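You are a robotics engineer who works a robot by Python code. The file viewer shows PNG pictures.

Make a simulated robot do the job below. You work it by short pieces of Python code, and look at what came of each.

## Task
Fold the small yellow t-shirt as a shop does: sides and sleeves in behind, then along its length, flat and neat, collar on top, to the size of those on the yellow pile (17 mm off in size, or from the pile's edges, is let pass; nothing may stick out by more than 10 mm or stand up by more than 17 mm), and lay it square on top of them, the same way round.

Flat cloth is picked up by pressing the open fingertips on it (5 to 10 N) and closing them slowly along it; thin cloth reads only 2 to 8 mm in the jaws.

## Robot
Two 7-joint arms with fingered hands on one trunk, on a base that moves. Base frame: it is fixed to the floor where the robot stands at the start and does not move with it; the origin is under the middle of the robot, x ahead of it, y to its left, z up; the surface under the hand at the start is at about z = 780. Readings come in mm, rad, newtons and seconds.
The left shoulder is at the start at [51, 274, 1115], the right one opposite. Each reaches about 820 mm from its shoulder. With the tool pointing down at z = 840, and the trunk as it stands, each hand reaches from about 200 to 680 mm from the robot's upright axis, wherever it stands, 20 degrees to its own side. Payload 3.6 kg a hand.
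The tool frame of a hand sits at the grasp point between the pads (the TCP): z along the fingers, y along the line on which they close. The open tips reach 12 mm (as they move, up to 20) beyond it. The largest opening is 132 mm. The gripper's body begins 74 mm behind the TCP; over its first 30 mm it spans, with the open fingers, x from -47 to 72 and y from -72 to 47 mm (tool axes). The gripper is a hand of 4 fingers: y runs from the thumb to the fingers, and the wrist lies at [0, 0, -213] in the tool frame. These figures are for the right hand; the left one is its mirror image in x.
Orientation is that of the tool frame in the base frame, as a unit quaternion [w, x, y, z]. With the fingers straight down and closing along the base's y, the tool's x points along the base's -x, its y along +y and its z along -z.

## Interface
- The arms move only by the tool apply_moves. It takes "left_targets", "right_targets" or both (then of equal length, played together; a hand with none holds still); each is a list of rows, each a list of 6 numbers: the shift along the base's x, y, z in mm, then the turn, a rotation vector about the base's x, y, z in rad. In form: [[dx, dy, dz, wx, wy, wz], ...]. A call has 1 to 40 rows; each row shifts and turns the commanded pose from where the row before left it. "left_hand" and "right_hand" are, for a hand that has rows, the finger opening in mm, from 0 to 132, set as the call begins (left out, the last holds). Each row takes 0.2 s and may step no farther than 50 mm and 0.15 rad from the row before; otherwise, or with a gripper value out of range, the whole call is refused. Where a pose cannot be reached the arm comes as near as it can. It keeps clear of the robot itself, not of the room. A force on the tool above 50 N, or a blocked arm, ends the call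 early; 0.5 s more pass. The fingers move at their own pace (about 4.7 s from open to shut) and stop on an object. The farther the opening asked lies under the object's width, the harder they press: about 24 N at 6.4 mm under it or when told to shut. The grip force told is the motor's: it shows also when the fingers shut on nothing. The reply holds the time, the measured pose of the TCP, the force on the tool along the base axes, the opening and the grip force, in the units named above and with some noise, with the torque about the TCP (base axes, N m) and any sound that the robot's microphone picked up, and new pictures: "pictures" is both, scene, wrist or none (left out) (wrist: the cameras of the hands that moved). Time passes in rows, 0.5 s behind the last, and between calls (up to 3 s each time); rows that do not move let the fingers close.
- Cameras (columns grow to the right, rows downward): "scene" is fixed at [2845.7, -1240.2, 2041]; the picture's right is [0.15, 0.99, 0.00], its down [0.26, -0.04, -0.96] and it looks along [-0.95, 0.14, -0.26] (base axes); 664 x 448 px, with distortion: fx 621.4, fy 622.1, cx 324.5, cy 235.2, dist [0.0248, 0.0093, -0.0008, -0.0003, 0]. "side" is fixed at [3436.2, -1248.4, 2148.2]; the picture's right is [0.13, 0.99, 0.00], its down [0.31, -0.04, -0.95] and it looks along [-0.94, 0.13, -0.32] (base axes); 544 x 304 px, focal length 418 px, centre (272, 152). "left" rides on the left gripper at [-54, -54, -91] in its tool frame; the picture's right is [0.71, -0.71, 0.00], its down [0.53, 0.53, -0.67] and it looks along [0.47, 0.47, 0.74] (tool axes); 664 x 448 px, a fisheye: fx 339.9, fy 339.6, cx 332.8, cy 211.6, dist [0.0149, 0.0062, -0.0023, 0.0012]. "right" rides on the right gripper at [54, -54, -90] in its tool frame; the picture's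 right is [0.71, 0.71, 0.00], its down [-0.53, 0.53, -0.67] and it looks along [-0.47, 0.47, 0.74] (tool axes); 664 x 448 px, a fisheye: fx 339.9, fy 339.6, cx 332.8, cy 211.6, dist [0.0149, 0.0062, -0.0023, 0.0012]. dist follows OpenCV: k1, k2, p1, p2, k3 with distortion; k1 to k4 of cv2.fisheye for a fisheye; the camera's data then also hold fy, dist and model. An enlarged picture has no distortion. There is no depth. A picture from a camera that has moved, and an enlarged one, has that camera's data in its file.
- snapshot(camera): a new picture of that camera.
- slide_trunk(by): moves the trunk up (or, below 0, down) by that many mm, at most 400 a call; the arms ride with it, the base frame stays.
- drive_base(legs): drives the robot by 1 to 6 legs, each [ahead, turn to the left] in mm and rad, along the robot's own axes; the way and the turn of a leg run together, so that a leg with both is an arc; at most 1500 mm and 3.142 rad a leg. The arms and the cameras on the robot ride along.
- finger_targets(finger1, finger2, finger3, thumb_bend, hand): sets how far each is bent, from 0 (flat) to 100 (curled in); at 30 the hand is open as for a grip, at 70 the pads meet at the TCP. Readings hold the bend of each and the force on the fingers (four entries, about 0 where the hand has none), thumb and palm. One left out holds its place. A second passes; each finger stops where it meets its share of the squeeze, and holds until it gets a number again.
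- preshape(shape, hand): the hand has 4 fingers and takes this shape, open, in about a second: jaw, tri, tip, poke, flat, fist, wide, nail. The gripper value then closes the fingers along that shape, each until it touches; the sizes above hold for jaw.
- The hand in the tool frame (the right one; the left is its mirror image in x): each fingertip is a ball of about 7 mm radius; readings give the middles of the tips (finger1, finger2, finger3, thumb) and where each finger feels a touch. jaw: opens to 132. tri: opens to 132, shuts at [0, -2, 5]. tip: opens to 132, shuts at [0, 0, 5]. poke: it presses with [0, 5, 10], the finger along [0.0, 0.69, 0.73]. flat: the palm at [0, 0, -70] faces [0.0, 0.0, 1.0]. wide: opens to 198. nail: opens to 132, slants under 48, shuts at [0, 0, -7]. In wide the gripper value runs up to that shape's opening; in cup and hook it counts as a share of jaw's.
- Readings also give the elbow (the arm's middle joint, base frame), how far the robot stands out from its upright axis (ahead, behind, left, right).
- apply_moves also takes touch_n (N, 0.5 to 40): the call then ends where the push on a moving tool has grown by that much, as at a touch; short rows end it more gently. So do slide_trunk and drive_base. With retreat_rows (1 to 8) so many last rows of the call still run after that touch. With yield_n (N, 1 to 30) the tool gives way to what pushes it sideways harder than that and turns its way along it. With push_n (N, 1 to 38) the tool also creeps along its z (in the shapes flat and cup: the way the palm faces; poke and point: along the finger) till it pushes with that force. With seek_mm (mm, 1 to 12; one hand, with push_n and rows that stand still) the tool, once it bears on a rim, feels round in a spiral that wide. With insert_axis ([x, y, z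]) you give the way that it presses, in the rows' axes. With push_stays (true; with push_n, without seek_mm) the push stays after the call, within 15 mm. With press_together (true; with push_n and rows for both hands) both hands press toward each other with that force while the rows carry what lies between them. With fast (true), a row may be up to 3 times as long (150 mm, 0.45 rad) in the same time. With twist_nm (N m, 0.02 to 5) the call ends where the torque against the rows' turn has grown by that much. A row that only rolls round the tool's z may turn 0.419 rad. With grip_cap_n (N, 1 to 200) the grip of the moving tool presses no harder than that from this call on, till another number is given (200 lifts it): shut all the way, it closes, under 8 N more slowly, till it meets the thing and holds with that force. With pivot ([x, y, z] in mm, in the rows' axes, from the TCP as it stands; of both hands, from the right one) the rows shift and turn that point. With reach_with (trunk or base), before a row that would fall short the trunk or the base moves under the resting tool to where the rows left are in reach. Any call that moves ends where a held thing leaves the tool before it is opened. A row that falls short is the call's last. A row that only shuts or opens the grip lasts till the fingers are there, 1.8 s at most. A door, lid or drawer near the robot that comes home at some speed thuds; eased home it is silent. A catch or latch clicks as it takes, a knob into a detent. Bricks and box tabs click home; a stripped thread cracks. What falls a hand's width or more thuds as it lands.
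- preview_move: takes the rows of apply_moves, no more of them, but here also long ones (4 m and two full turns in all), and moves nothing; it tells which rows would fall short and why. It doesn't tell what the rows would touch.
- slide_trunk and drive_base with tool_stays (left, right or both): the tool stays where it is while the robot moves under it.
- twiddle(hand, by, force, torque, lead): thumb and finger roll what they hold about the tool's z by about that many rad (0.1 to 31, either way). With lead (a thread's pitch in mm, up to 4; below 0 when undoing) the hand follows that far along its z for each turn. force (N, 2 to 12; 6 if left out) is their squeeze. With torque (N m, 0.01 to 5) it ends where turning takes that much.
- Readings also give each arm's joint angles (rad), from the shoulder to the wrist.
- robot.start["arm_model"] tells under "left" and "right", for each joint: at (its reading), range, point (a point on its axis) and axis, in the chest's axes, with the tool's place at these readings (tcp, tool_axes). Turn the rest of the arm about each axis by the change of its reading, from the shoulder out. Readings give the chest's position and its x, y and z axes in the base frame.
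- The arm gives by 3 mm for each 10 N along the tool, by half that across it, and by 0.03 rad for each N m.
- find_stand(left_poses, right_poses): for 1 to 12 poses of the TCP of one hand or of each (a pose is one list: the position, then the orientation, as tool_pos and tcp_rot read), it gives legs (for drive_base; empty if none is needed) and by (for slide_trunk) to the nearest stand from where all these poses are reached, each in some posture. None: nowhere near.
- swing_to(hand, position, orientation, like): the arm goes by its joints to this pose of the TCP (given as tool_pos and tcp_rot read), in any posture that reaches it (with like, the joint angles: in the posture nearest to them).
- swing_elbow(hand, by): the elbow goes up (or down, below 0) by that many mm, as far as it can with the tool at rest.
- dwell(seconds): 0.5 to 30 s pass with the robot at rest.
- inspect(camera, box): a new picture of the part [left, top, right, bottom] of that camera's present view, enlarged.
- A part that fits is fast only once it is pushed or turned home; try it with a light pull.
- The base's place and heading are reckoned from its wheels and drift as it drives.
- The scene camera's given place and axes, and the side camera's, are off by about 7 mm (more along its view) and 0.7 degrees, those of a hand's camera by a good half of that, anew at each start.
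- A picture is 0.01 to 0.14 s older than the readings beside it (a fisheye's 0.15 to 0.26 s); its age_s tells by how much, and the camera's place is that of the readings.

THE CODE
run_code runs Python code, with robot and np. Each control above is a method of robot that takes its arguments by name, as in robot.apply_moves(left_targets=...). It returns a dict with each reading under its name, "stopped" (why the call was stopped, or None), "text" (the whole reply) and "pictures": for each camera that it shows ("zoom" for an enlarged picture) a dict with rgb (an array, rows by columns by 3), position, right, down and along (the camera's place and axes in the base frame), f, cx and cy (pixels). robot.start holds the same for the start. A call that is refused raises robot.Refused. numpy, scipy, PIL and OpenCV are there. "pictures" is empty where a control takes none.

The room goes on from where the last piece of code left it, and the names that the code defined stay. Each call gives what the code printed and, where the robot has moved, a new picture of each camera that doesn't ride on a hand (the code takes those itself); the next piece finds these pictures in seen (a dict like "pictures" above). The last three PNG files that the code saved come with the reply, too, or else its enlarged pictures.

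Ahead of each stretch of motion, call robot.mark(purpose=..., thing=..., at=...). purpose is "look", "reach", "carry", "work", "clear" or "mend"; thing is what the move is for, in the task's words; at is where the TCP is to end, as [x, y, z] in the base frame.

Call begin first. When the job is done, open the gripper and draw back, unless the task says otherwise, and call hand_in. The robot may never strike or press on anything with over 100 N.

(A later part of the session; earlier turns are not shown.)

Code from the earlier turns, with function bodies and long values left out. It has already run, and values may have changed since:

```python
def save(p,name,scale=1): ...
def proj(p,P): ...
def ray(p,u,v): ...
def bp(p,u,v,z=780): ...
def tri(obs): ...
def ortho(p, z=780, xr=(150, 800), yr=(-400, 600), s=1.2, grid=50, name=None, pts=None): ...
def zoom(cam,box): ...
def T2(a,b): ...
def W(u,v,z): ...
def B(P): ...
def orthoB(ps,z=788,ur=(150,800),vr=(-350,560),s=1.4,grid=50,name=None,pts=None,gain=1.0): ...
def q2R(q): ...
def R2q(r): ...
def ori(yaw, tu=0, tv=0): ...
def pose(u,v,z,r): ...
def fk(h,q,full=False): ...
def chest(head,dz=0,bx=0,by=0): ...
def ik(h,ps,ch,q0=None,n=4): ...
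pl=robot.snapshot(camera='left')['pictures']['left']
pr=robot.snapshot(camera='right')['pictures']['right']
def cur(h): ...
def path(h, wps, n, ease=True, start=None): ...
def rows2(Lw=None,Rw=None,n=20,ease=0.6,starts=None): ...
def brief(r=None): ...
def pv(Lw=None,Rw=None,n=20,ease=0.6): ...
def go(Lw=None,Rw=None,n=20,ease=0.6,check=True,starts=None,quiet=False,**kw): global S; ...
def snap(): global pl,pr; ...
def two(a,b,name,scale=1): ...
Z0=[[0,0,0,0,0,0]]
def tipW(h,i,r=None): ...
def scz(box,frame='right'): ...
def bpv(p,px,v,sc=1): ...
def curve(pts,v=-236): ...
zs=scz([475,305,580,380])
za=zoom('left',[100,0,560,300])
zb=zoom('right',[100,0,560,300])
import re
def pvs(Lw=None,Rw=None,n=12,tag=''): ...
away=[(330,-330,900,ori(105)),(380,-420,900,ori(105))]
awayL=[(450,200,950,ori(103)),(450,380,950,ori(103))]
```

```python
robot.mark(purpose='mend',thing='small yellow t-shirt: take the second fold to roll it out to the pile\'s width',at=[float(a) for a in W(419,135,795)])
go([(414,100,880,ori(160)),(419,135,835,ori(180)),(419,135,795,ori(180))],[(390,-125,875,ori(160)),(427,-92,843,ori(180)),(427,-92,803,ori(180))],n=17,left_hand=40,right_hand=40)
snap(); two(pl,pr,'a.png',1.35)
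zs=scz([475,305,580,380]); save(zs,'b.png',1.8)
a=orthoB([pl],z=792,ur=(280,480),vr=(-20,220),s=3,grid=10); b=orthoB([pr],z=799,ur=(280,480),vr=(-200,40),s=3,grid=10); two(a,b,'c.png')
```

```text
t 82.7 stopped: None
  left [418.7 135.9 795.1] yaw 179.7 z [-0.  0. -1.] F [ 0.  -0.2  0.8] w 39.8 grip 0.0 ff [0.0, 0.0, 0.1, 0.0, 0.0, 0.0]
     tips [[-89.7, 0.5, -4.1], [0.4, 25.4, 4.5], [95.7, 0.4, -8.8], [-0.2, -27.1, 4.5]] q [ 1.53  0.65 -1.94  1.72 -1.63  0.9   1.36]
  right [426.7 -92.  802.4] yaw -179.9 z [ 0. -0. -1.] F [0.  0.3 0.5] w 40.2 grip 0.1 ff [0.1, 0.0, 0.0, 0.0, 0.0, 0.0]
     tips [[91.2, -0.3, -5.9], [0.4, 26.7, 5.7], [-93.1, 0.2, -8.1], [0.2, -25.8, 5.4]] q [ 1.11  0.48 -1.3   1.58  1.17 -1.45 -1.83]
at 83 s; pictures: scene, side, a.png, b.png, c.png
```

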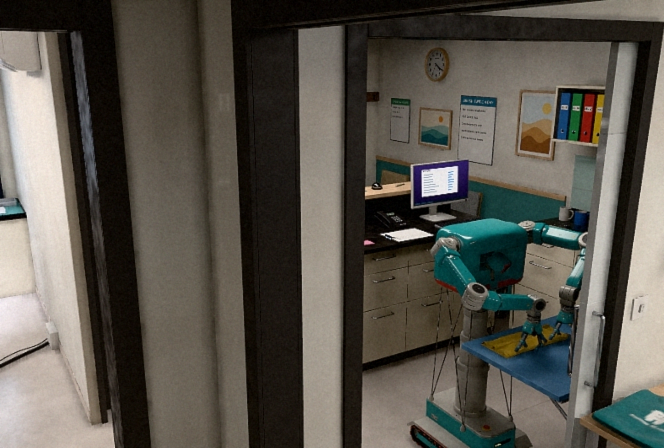

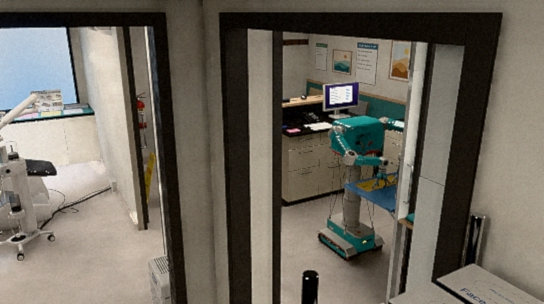

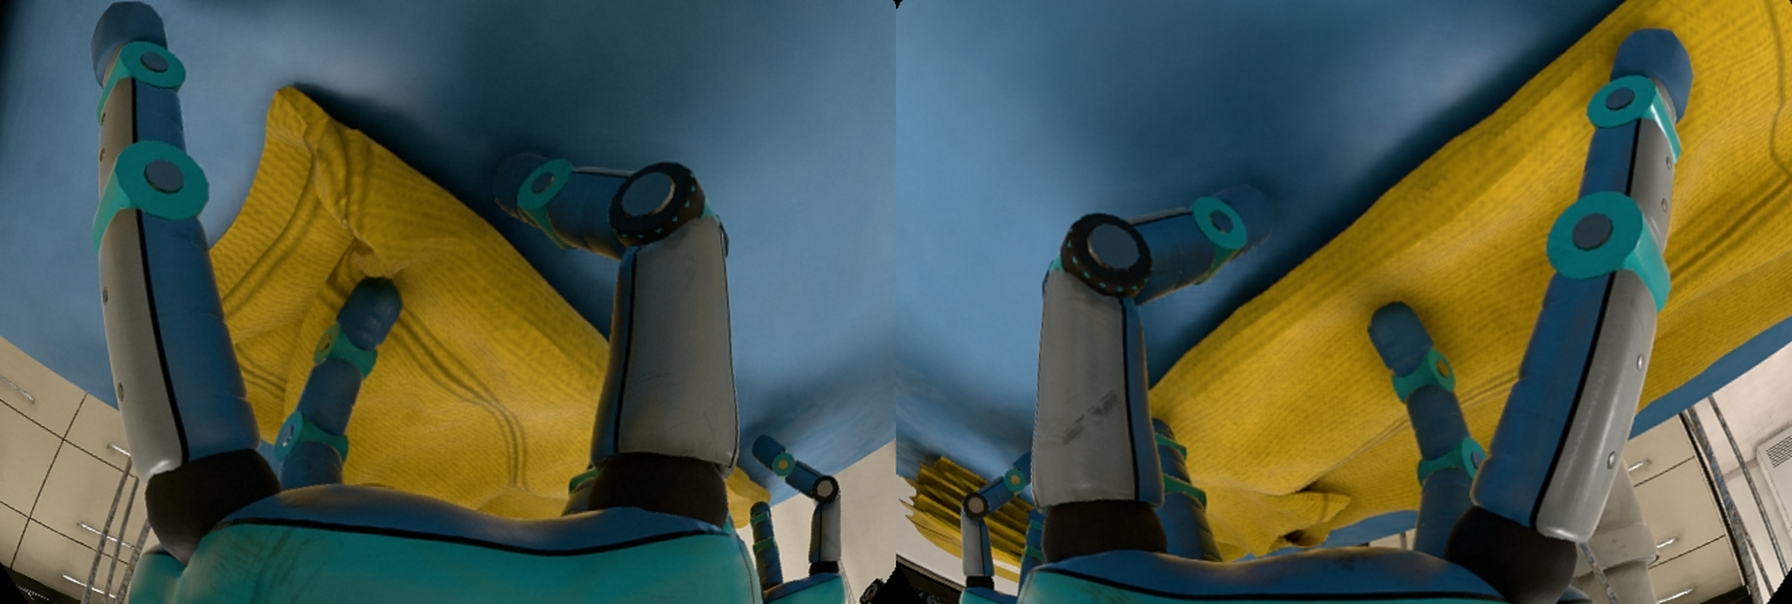

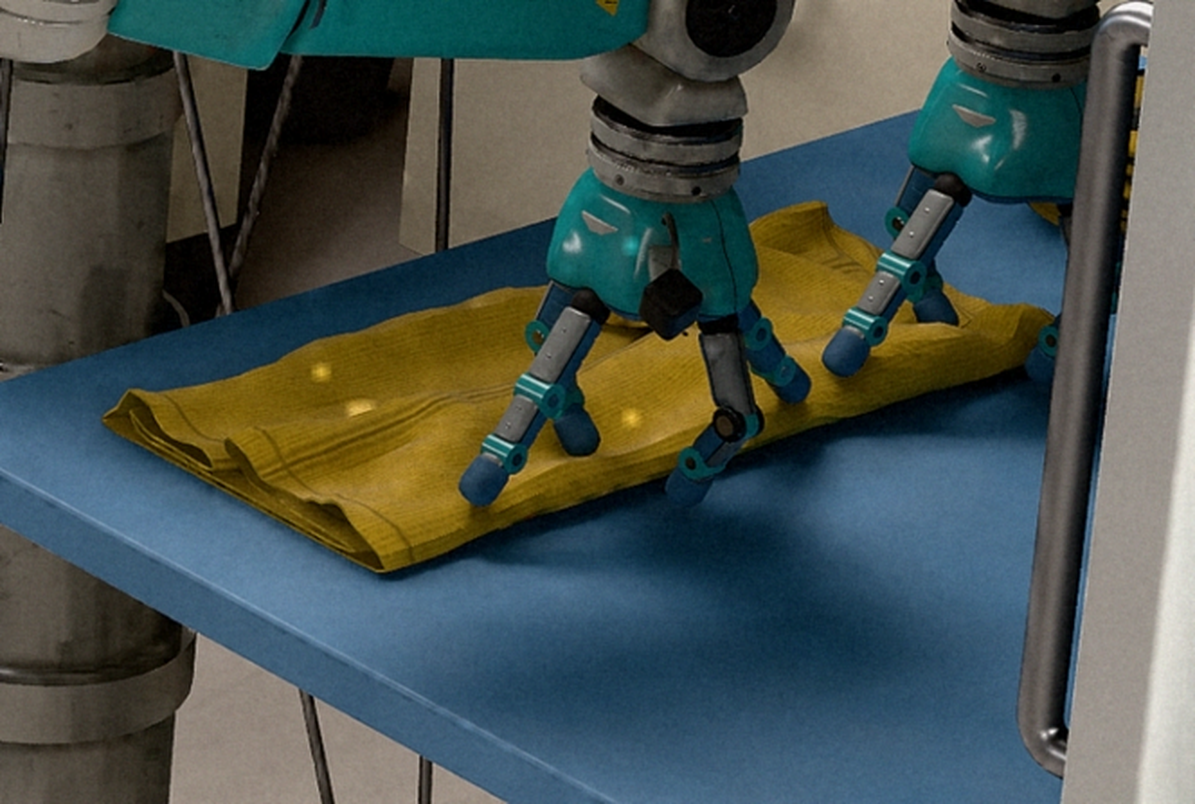

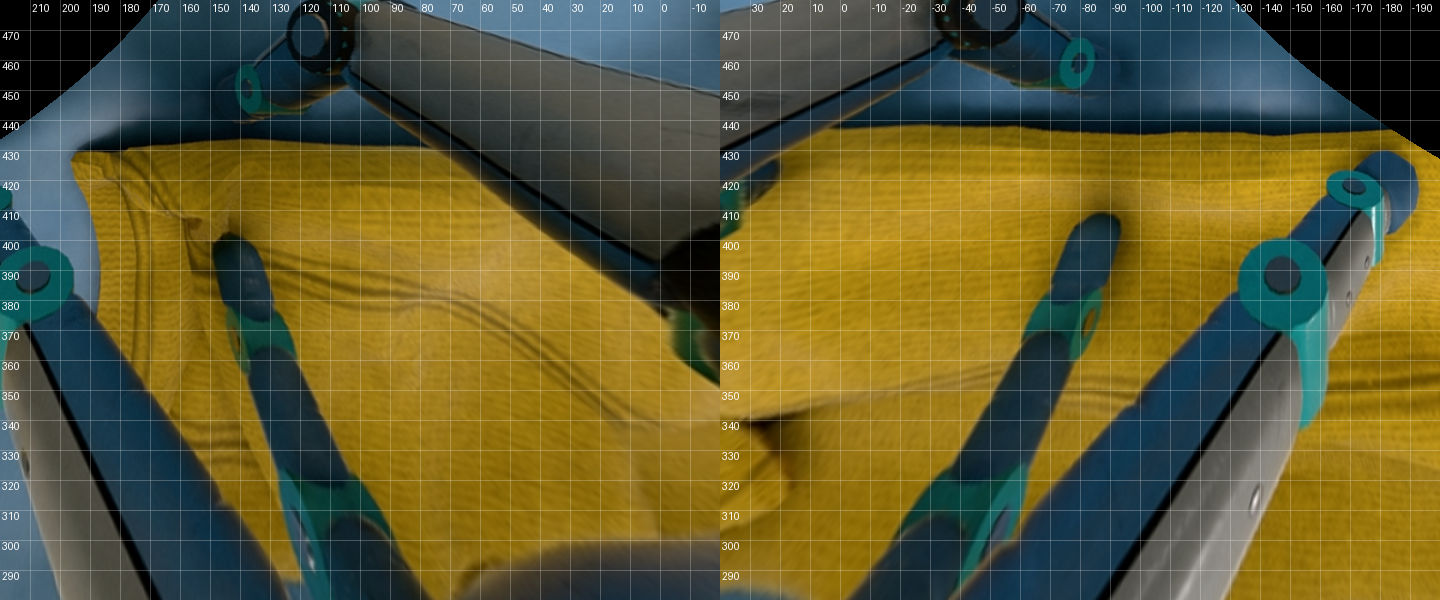

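```python
def rowB(du,dv,dz): return [float(a) for a in np.r_[W(du,dv,dz),0,0,0]]
Lr=[rowB(1.7,0,3)]+[rowB(1.7,0,0)]*6+Z0
Rr=[rowB(1,0,2)]+[rowB(1,0,0)]*6+Z0
S=robot.apply_moves(left_targets=Lr,right_targets=Rr,left_hand=0,right_hand=0,grip_cap_n=12); brief()
snap(); two(pl,pr,'a.png',1.35)
zs=scz([475,305,580,380]); save(zs,'b.png',1.8)
a=orthoB([pl],z=792,ur=(260,480),vr=(-20,220),s=3,grid=10); b=orthoB([pr],z=799,ur=(260,480),vr=(-200,40),s=3,grid=10); two(a,b,'c.png')
```

```text
t 85.4 stopped: None
  left [430.9 135.9 798.7] yaw -179.9 z [-0.  0. -1.] F [-0.2 -0.6  1.1] w 0.0 grip 12.1 ff [0.0, 0.0, 0.0, 0.0, 0.1, 0.0]
     tips [[-88.0, 0.1, -3.0], [-0.2, 3.9, 8.7], [87.9, 0.2, -1.9], [0.0, -8.7, 7.6]] q [ 1.54  0.65 -1.95  1.67 -1.58  0.9   1.31]
  right [432.8 -91.2 804.5] yaw 179.9 z [ 0. -0. -1.] F [0.4 0.6 2. ] w 0.0 grip 12.1 ff [0.0, 0.1, 0.0, 0.0, 0.1, 0.0]
     tips [[85.1, 0.2, 0.1], [-0.5, 5.0, 10.3], [-83.9, -0.4, 0.4], [-0.5, -1.3, 5.7]] q [ 1.12  0.47 -1.3   1.55  1.18 -1.45 -1.85]
at 86 s; pictures: scene, side, a.png, b.png, c.png
```

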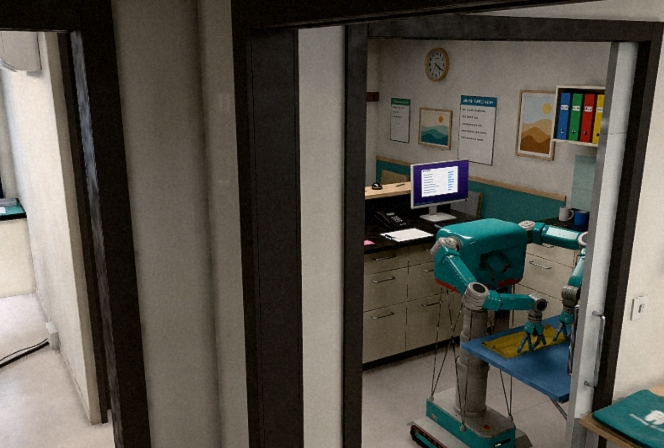

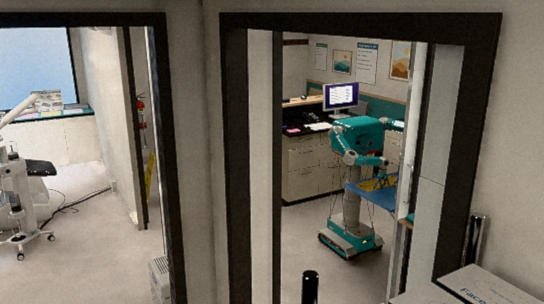

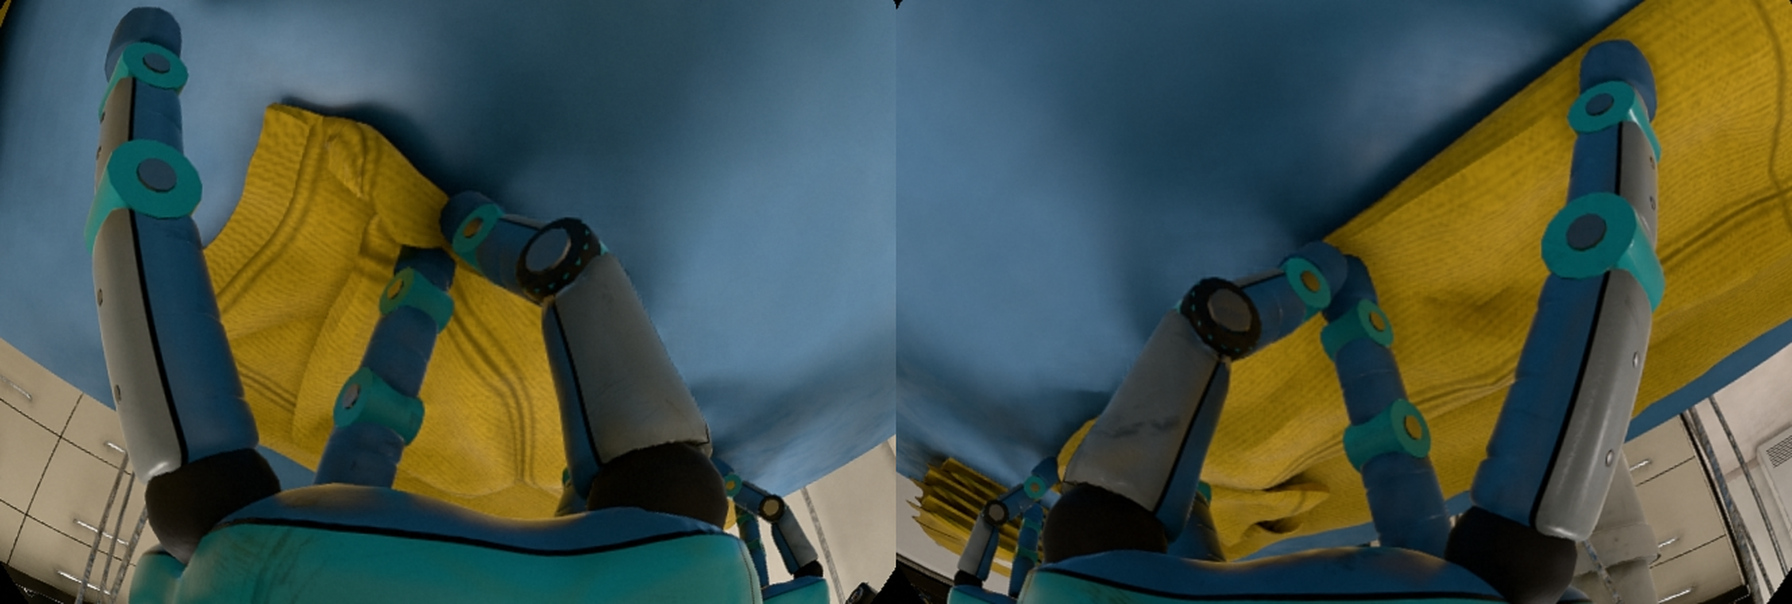

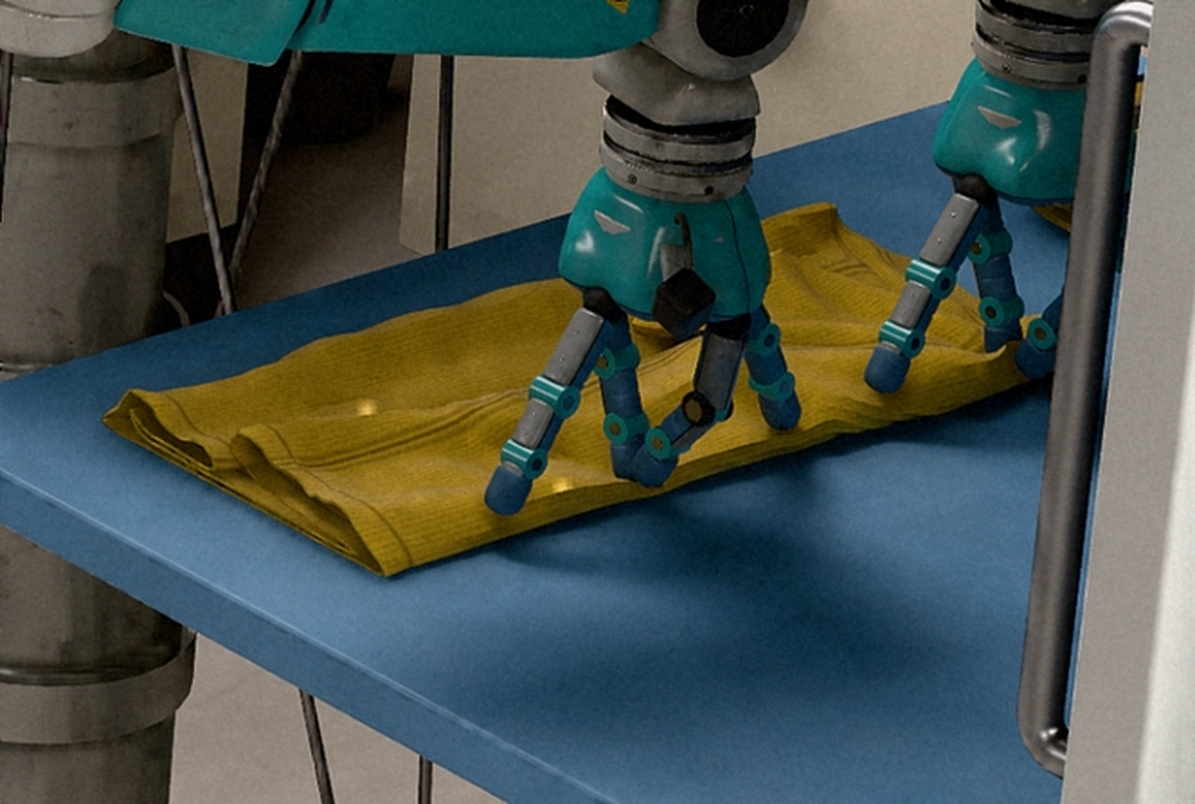

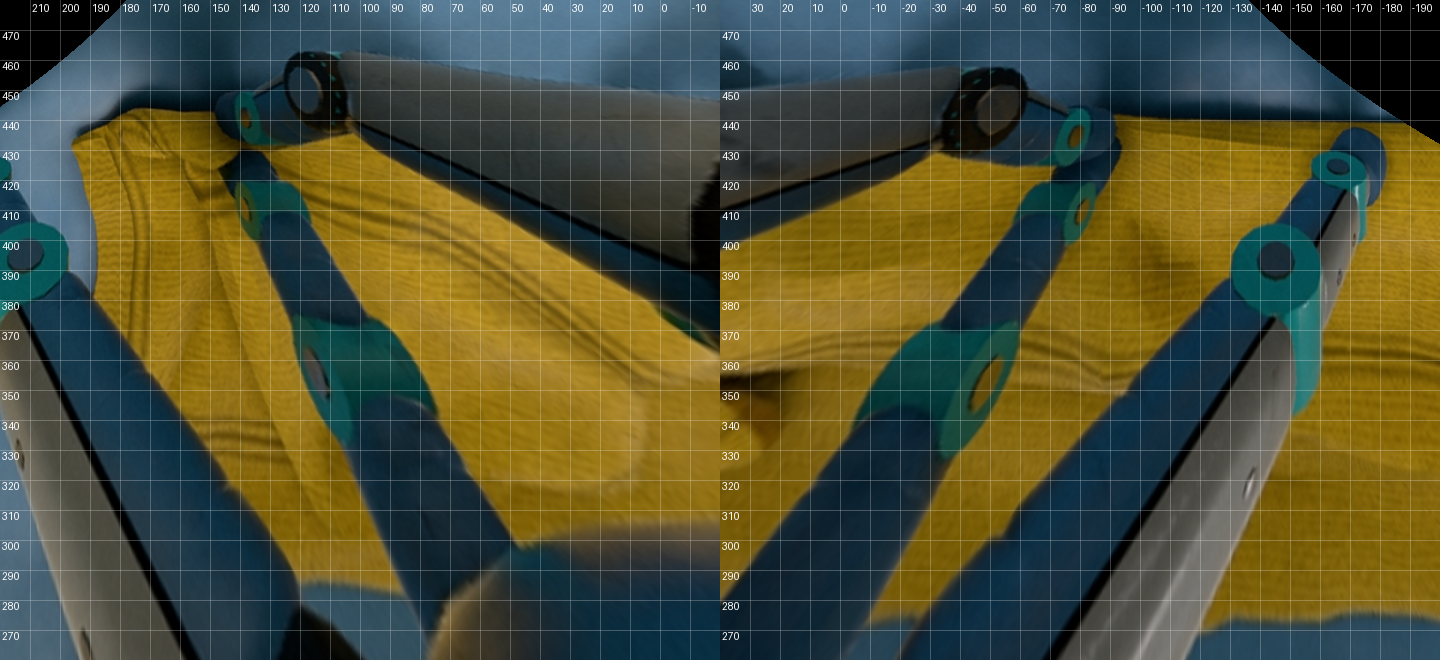

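```python
go([(436,137,806,None),(456,139,803,None)],[(436,-91,813,None),(446,-91,812,None)],n=6,ease=0.5)
snap(); two(pl,pr,'a.png',1.35)
zs=scz([475,305,580,380]); save(zs,'b.png',1.8)
a=orthoB([pl],z=790,ur=(260,490),vr=(-20,220),s=3,grid=10); b=orthoB([pr],z=797,ur=(260,490),vr=(-200,40),s=3,grid=10); two(a,b,'c.png')
```

```text
t 87.4 stopped: None
  left [455.5 138.7 801.9] yaw -179.8 z [-0.  0. -1.] F [-0.4 -0.4  0.3] w 0.0 grip 12.0 ff [0.0, 0.0, 0.0, 0.0, 0.0, 0.0]
     tips [[-76.6, -0.1, 3.6], [-0.2, 3.9, 8.7], [75.6, -0.5, 3.8], [0.0, -8.7, 7.6]] q [ 1.53  0.64 -1.92  1.57 -1.52  0.92  1.2 ]
  right [446.1 -91.4 811.8] yaw 179.9 z [ 0. -0. -1.] F [-0.  -0.1  0.1] w 0.0 grip 11.9 ff [0.1, 0.0, 0.0, 0.0, 0.1, 0.0]
     tips [[75.4, 0.0, 3.9], [-0.5, 5.0, 10.3], [-75.6, -0.1, 3.9], [-0.5, -1.3, 5.7]] q [ 1.14  0.47 -1.28  1.51  1.2  -1.45 -1.88]
at 90 s; pictures: scene, side, a.png, b.png, c.png
```

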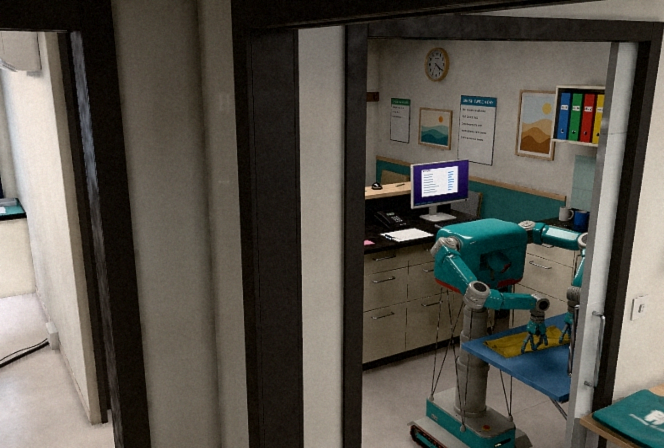

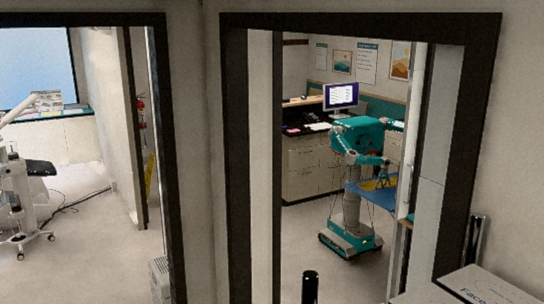

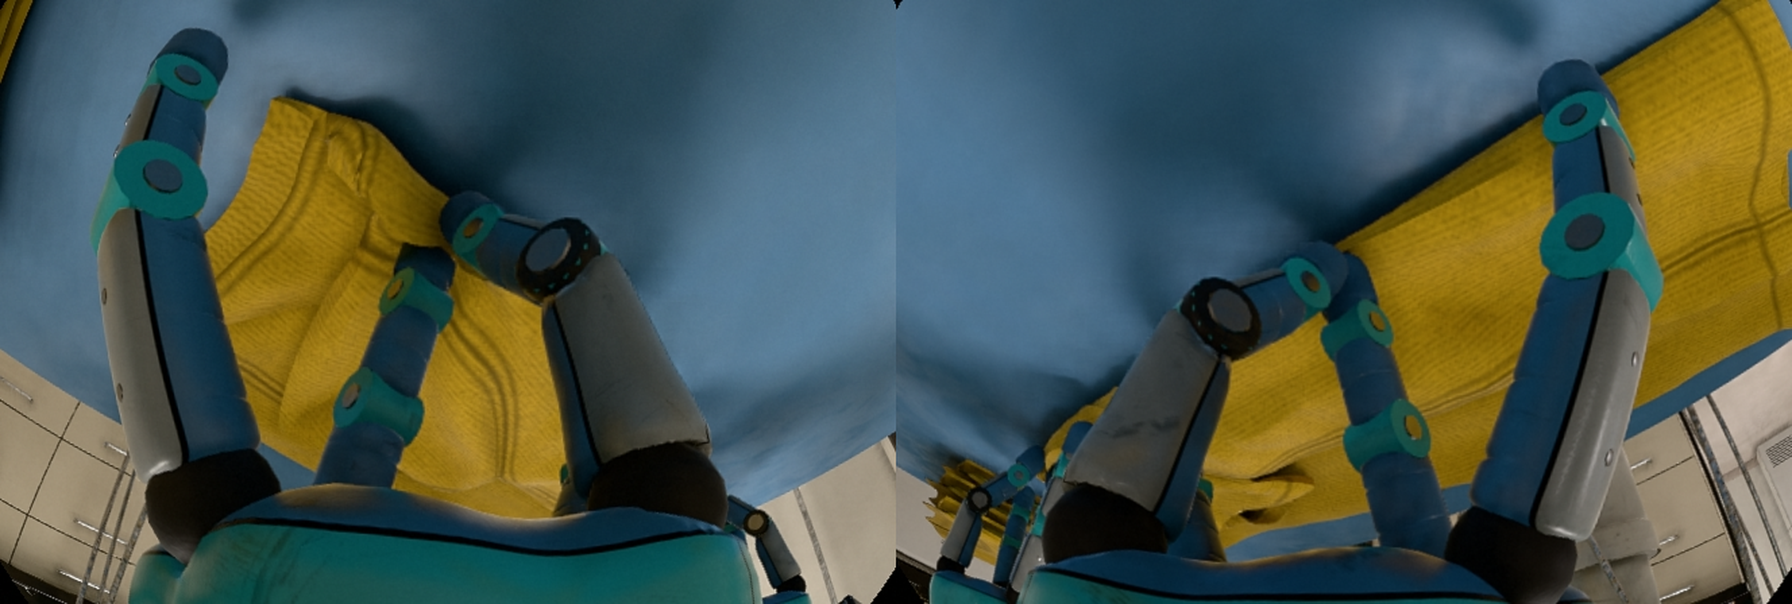

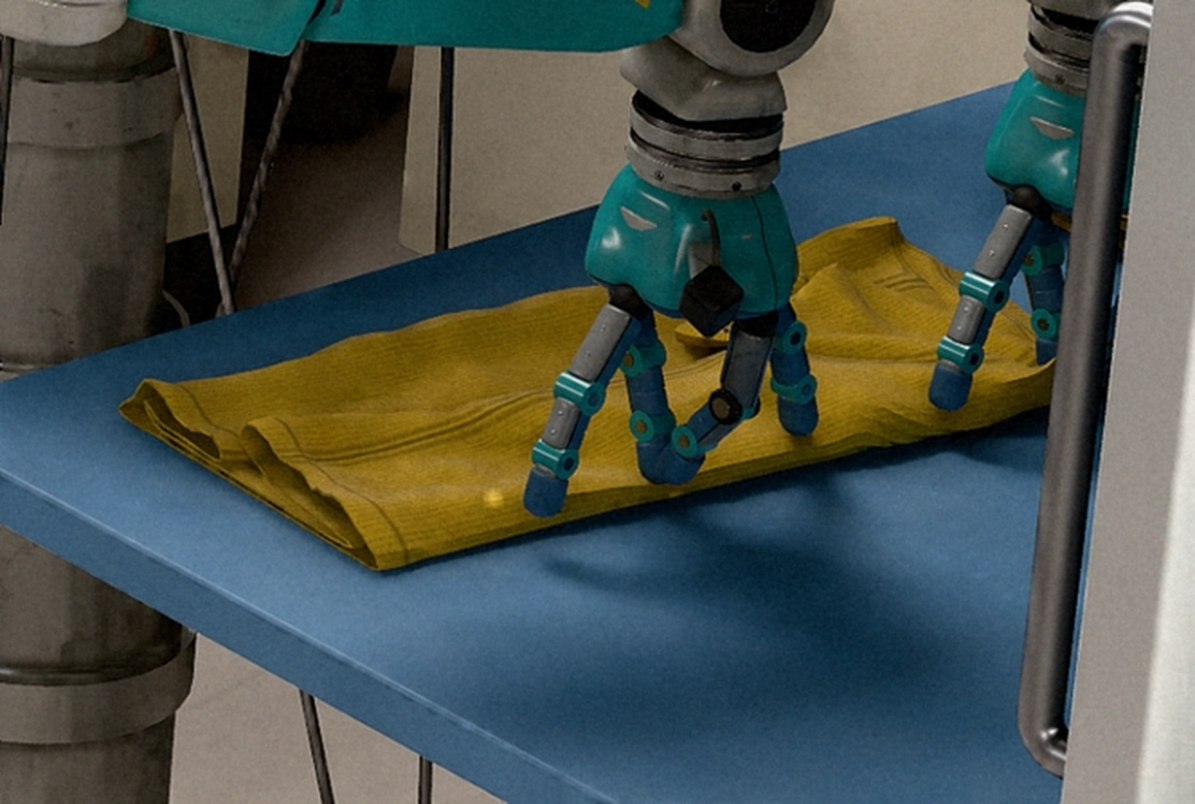

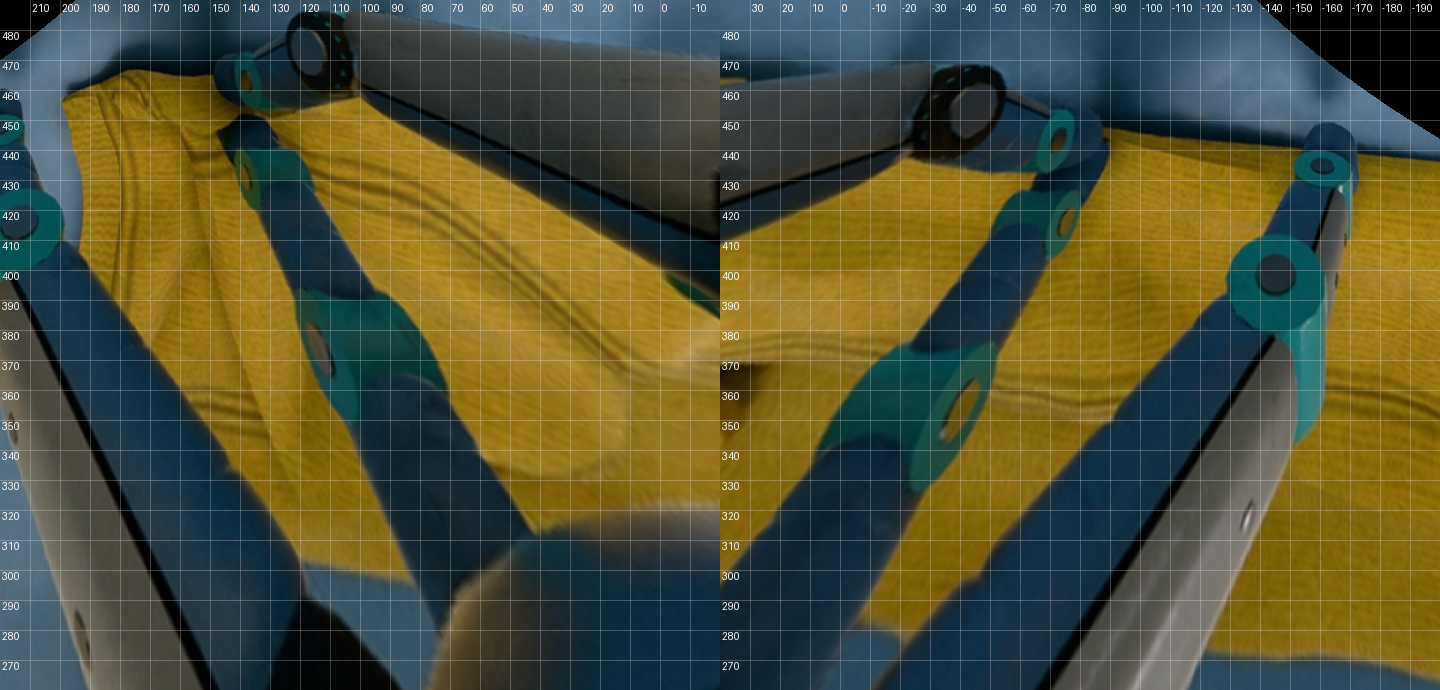

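```python
c=proj(pl,W(450,165,792)); print(c)
za=zoom('left',[int(c[0]-100),int(max(0,c[1]-100)),int(c[0]+100),int(c[1]+100)]); save(za,'a.png',1.7)
c=proj(pr,W(455,100,800)); print(c)
zb=zoom('right',[int(c[0]-90),int(c[1]-90),int(c[0]+90),min(448,int(c[1]+90))]); save(zb,'b.png',1.5)
zs=scz([530,312,580,348],'left'); save(zs,'c.png',1.7)
```

```text
[269.48767969 149.21317331]
[139.73008225 329.63098469]
at 94 s; pictures: a.png, b.png, c.png
```

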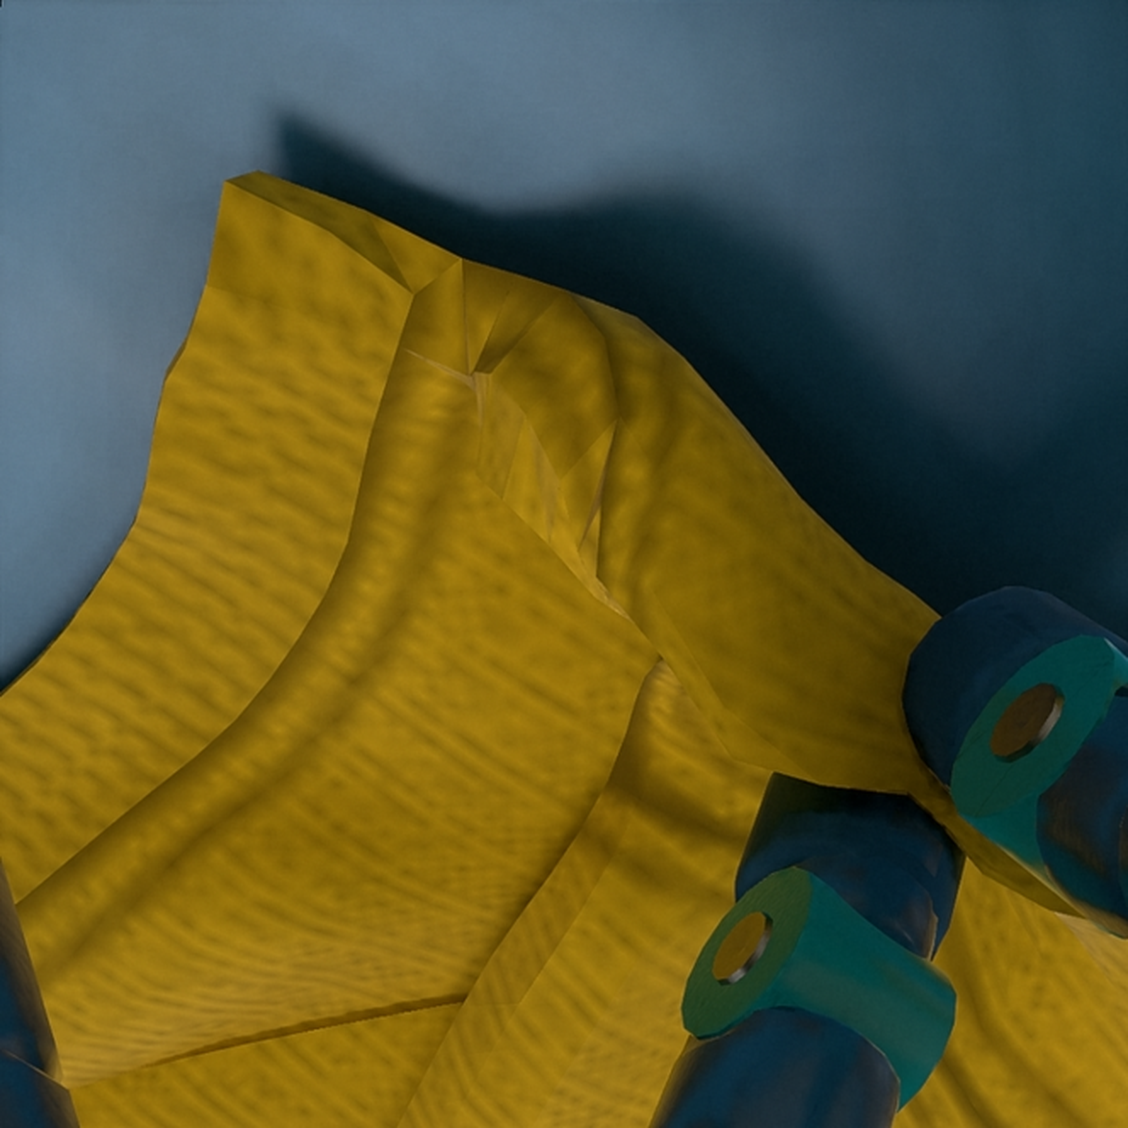

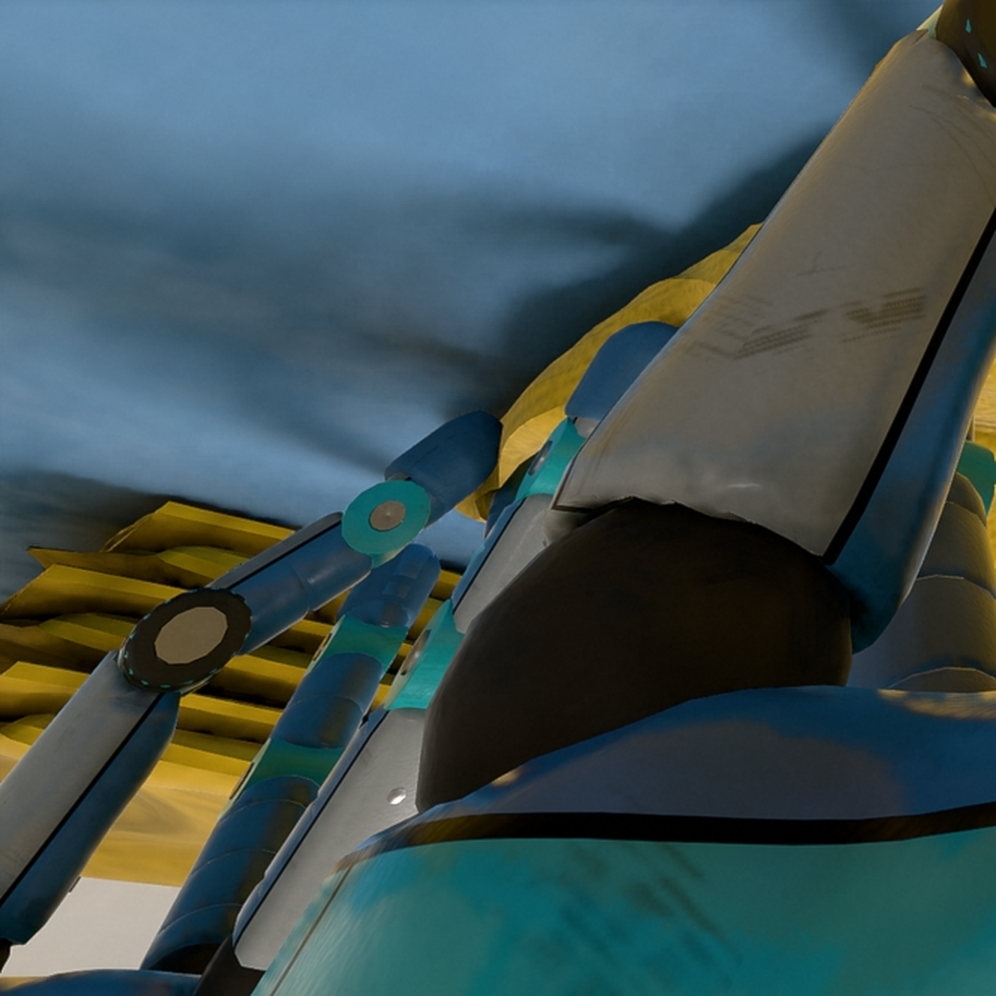

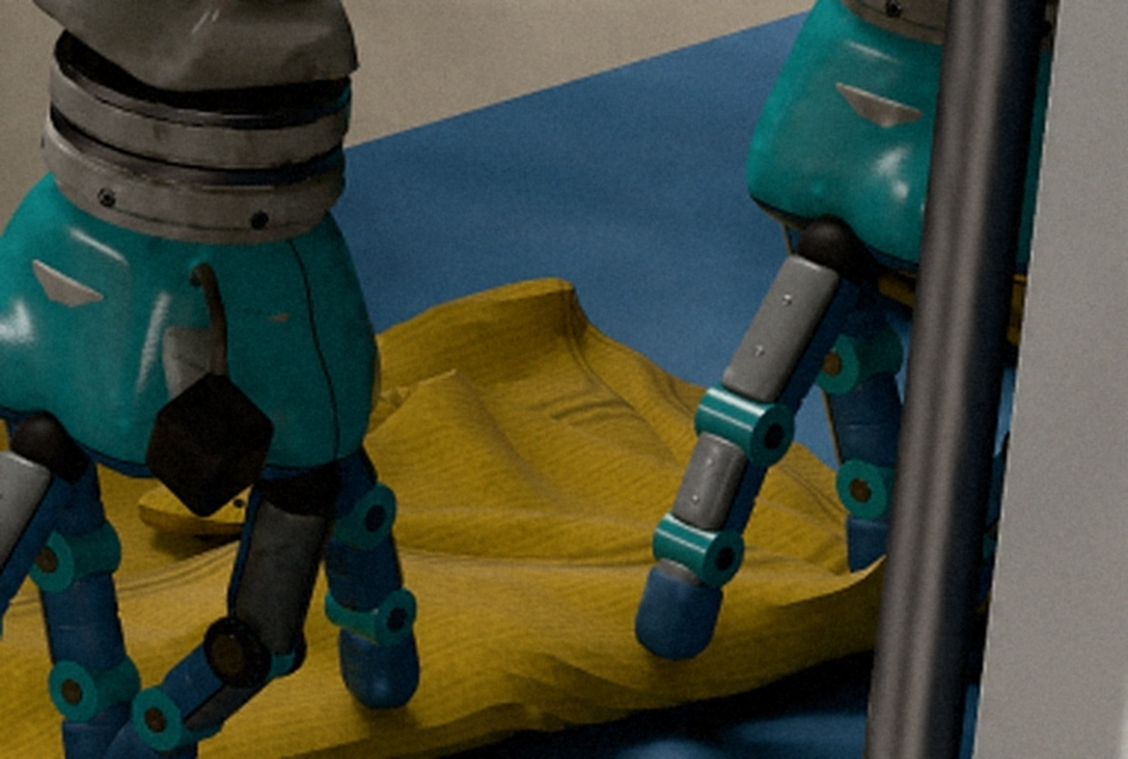

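```python
robot.mark(purpose='mend',thing='small yellow t-shirt: sweep the shoulder pleat outward',at=[float(a) for a in W(500,160,800)])
S=robot.apply_moves(left_targets=[rowB(3,1,0)]*3,right_targets=[rowB(0,0,2)]*3,left_hand=20,right_hand=20); print(S['stopped'])
go([(472,152,802,None),(502,160,799,None)],[(440,-95,850,None),(430,-100,885,None)],n=8,ease=0.4)
snap(); two(pl,pr,'a.png',1.35)
zs=scz([475,305,580,380]); save(zs,'b.png',1.8)
a=orthoB([pl],z=786,ur=(260,520),vr=(-20,220),s=3,grid=10); b=orthoB([pr],z=797,ur=(260,520),vr=(-200,40),s=3,grid=10); two(a,b,'c.png')
```

```text
None
t 97.9 stopped: None
  left [501.9 159.2 799. ] yaw -179.9 z [-0.  0. -1.] F [-0.3 -0.3  0.2] w 20.6 grip 0.0 ff [0.0, 0.0, 0.0, 0.1, 0.1, 0.1]
     tips [[-95.8, 0.1, -8.5], [0.4, 16.9, 4.8], [96.7, 0.4, -9.8], [-0.4, -16.9, 5.2]] q [ 1.48  0.62 -1.87  1.36 -1.43  0.96  0.98]
  right [ 430.3 -100.5  885.6] yaw -179.9 z [ 0. -0. -1.] F [0.1 0.2 0.3] w 19.5 grip 0.0 ff [0.1, 0.0, 0.0, 0.1, 0.0, 0.0]
     tips [[96.3, -0.1, -9.9], [0.3, 17.0, 6.2], [-95.3, -0.1, -8.8], [0.1, -17.1, 5.0]] q [ 1.22  0.56 -1.2   1.7   1.3  -1.58 -1.79]
at 98 s; pictures: scene, side, a.png, b.png, c.png
```

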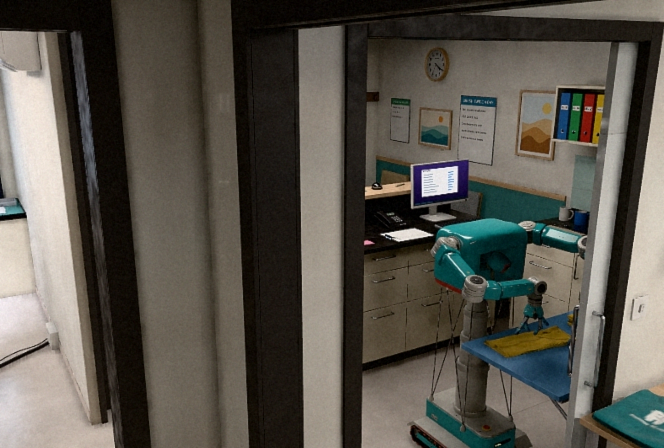

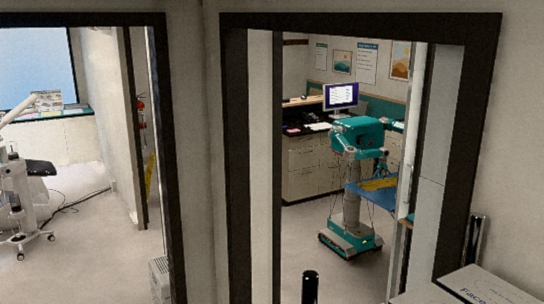

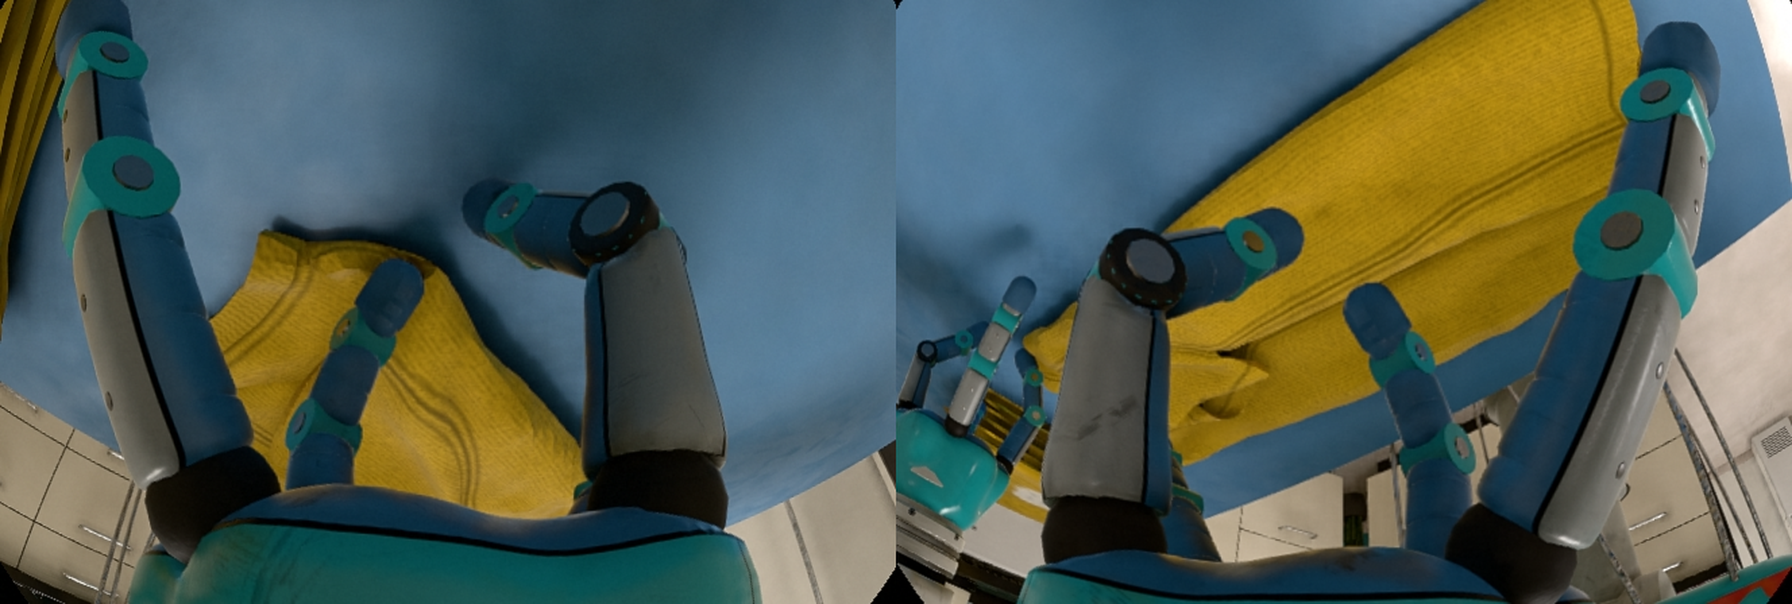

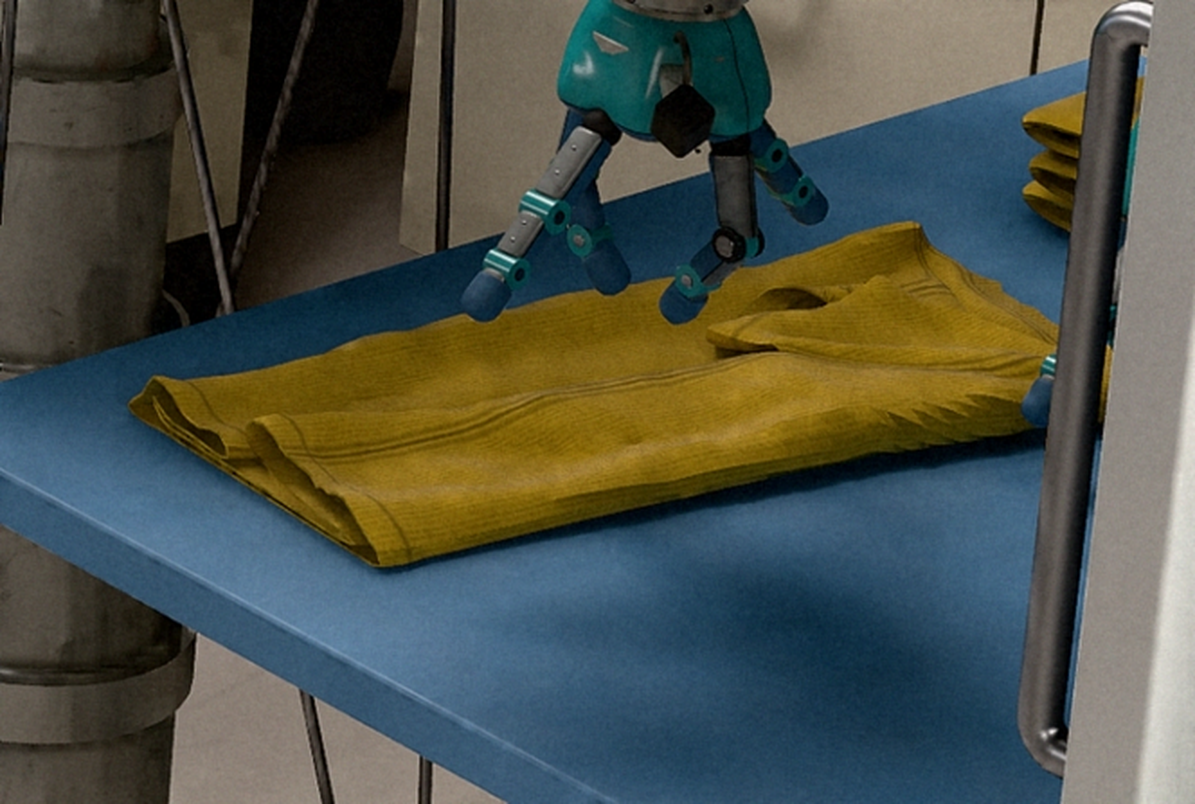

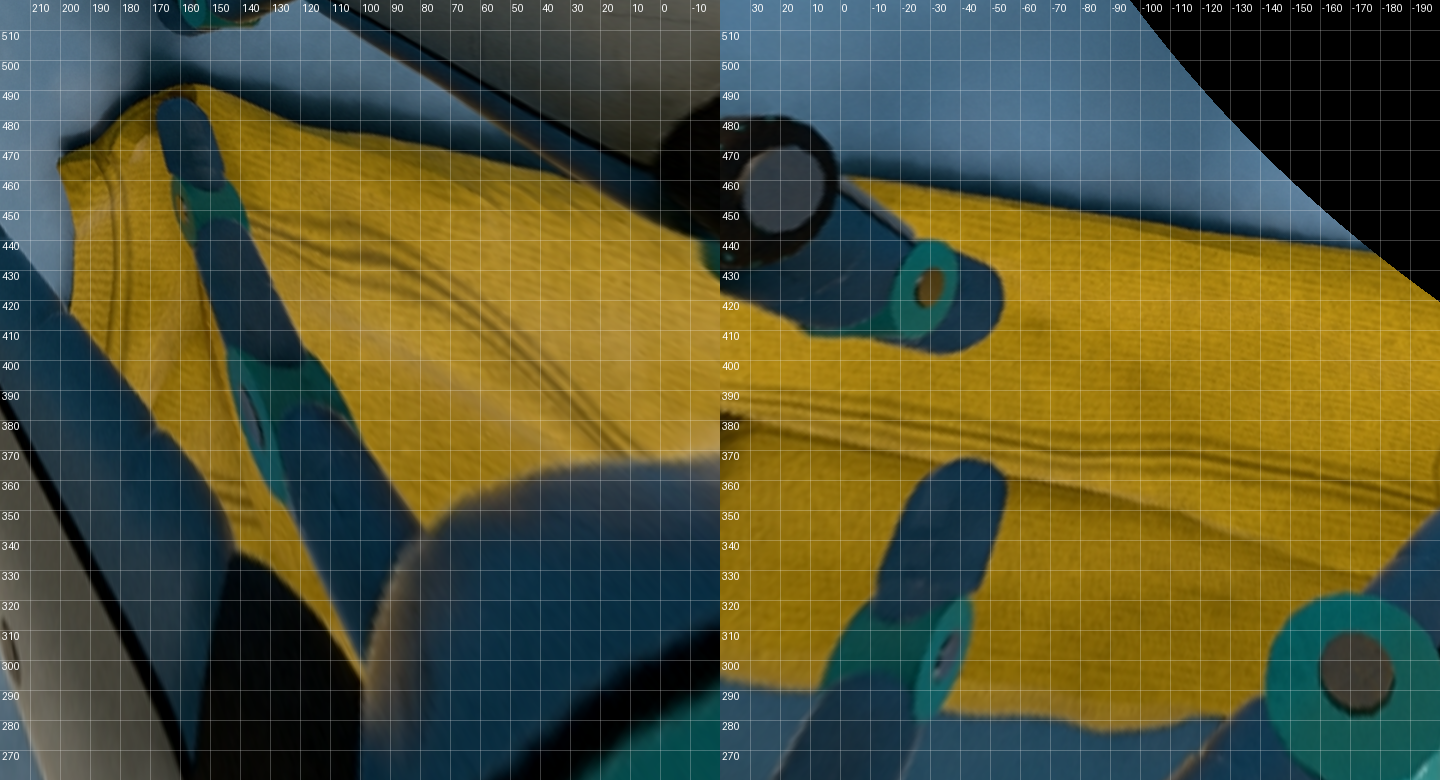

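```python
robot.mark(purpose='clear',thing='small yellow t-shirt',at=[float(a) for a in W(470,30,950)])
go([(516,160,803,ori(180)),(520,145,850,ori(172)),(470,30,950,ori(117))],[(425,-102,887,ori(176)),(400,-106,892,ori(165)),(325,-110,900,ori(117))],n=14,ease=0.5,left_hand=48,right_hand=48)
zs=scz([475,305,580,380]); save(zs,'a.png',1.8)
snap(); za=zoom('left',[100,0,560,300]); zb=zoom('right',[100,0,560,300])
a=orthoB([pl,za],z=788,ur=(220,540),vr=(-280,240),s=2.4,grid=25,name='b.png'); b=orthoB([pr,zb],z=795,ur=(220,540),vr=(-280,240),s=2.4,grid=25,name='c.png')
print(B(pl['position']),B(pr['position']))
```

```text
t 101.2 stopped: None
  left [469.9  30.8 950.3] yaw 116.7 z [ 0.01  0.   -1.  ] F [-0.  -0.1  0. ] w 48.2 grip 0.1 ff [0.0, 0.0, 0.0, 0.0, 0.0, 0.0]
     tips [[-95.8, 0.1, -8.5], [0.4, 30.8, 5.1], [96.7, 0.4, -9.8], [0.1, -30.9, 5.3]] q [ 1.74  0.51 -1.67  1.47 -1.32  1.23  0.13]
  right [ 324.9 -109.8  900.1] yaw 116.7 z [-0.  0. -1.] F [0.  0.1 0.5] w 47.8 grip 0.0 ff [0.0, 0.0, 0.1, 0.0, 0.0, 0.0]
     tips [[96.3, -0.1, -9.9], [0.2, 29.9, 5.2], [-95.3, -0.1, -8.8], [-0.1, -30.7, 5.1]] q [ 1.12  0.61 -1.16  2.13  1.26 -1.7  -0.37]
[ 540.86305256    7.12238532 1040.8       ] [ 301.46427823 -181.74525841  989.7       ]
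at 101 s; pictures: scene, side, a.png, b.png, c.png
```

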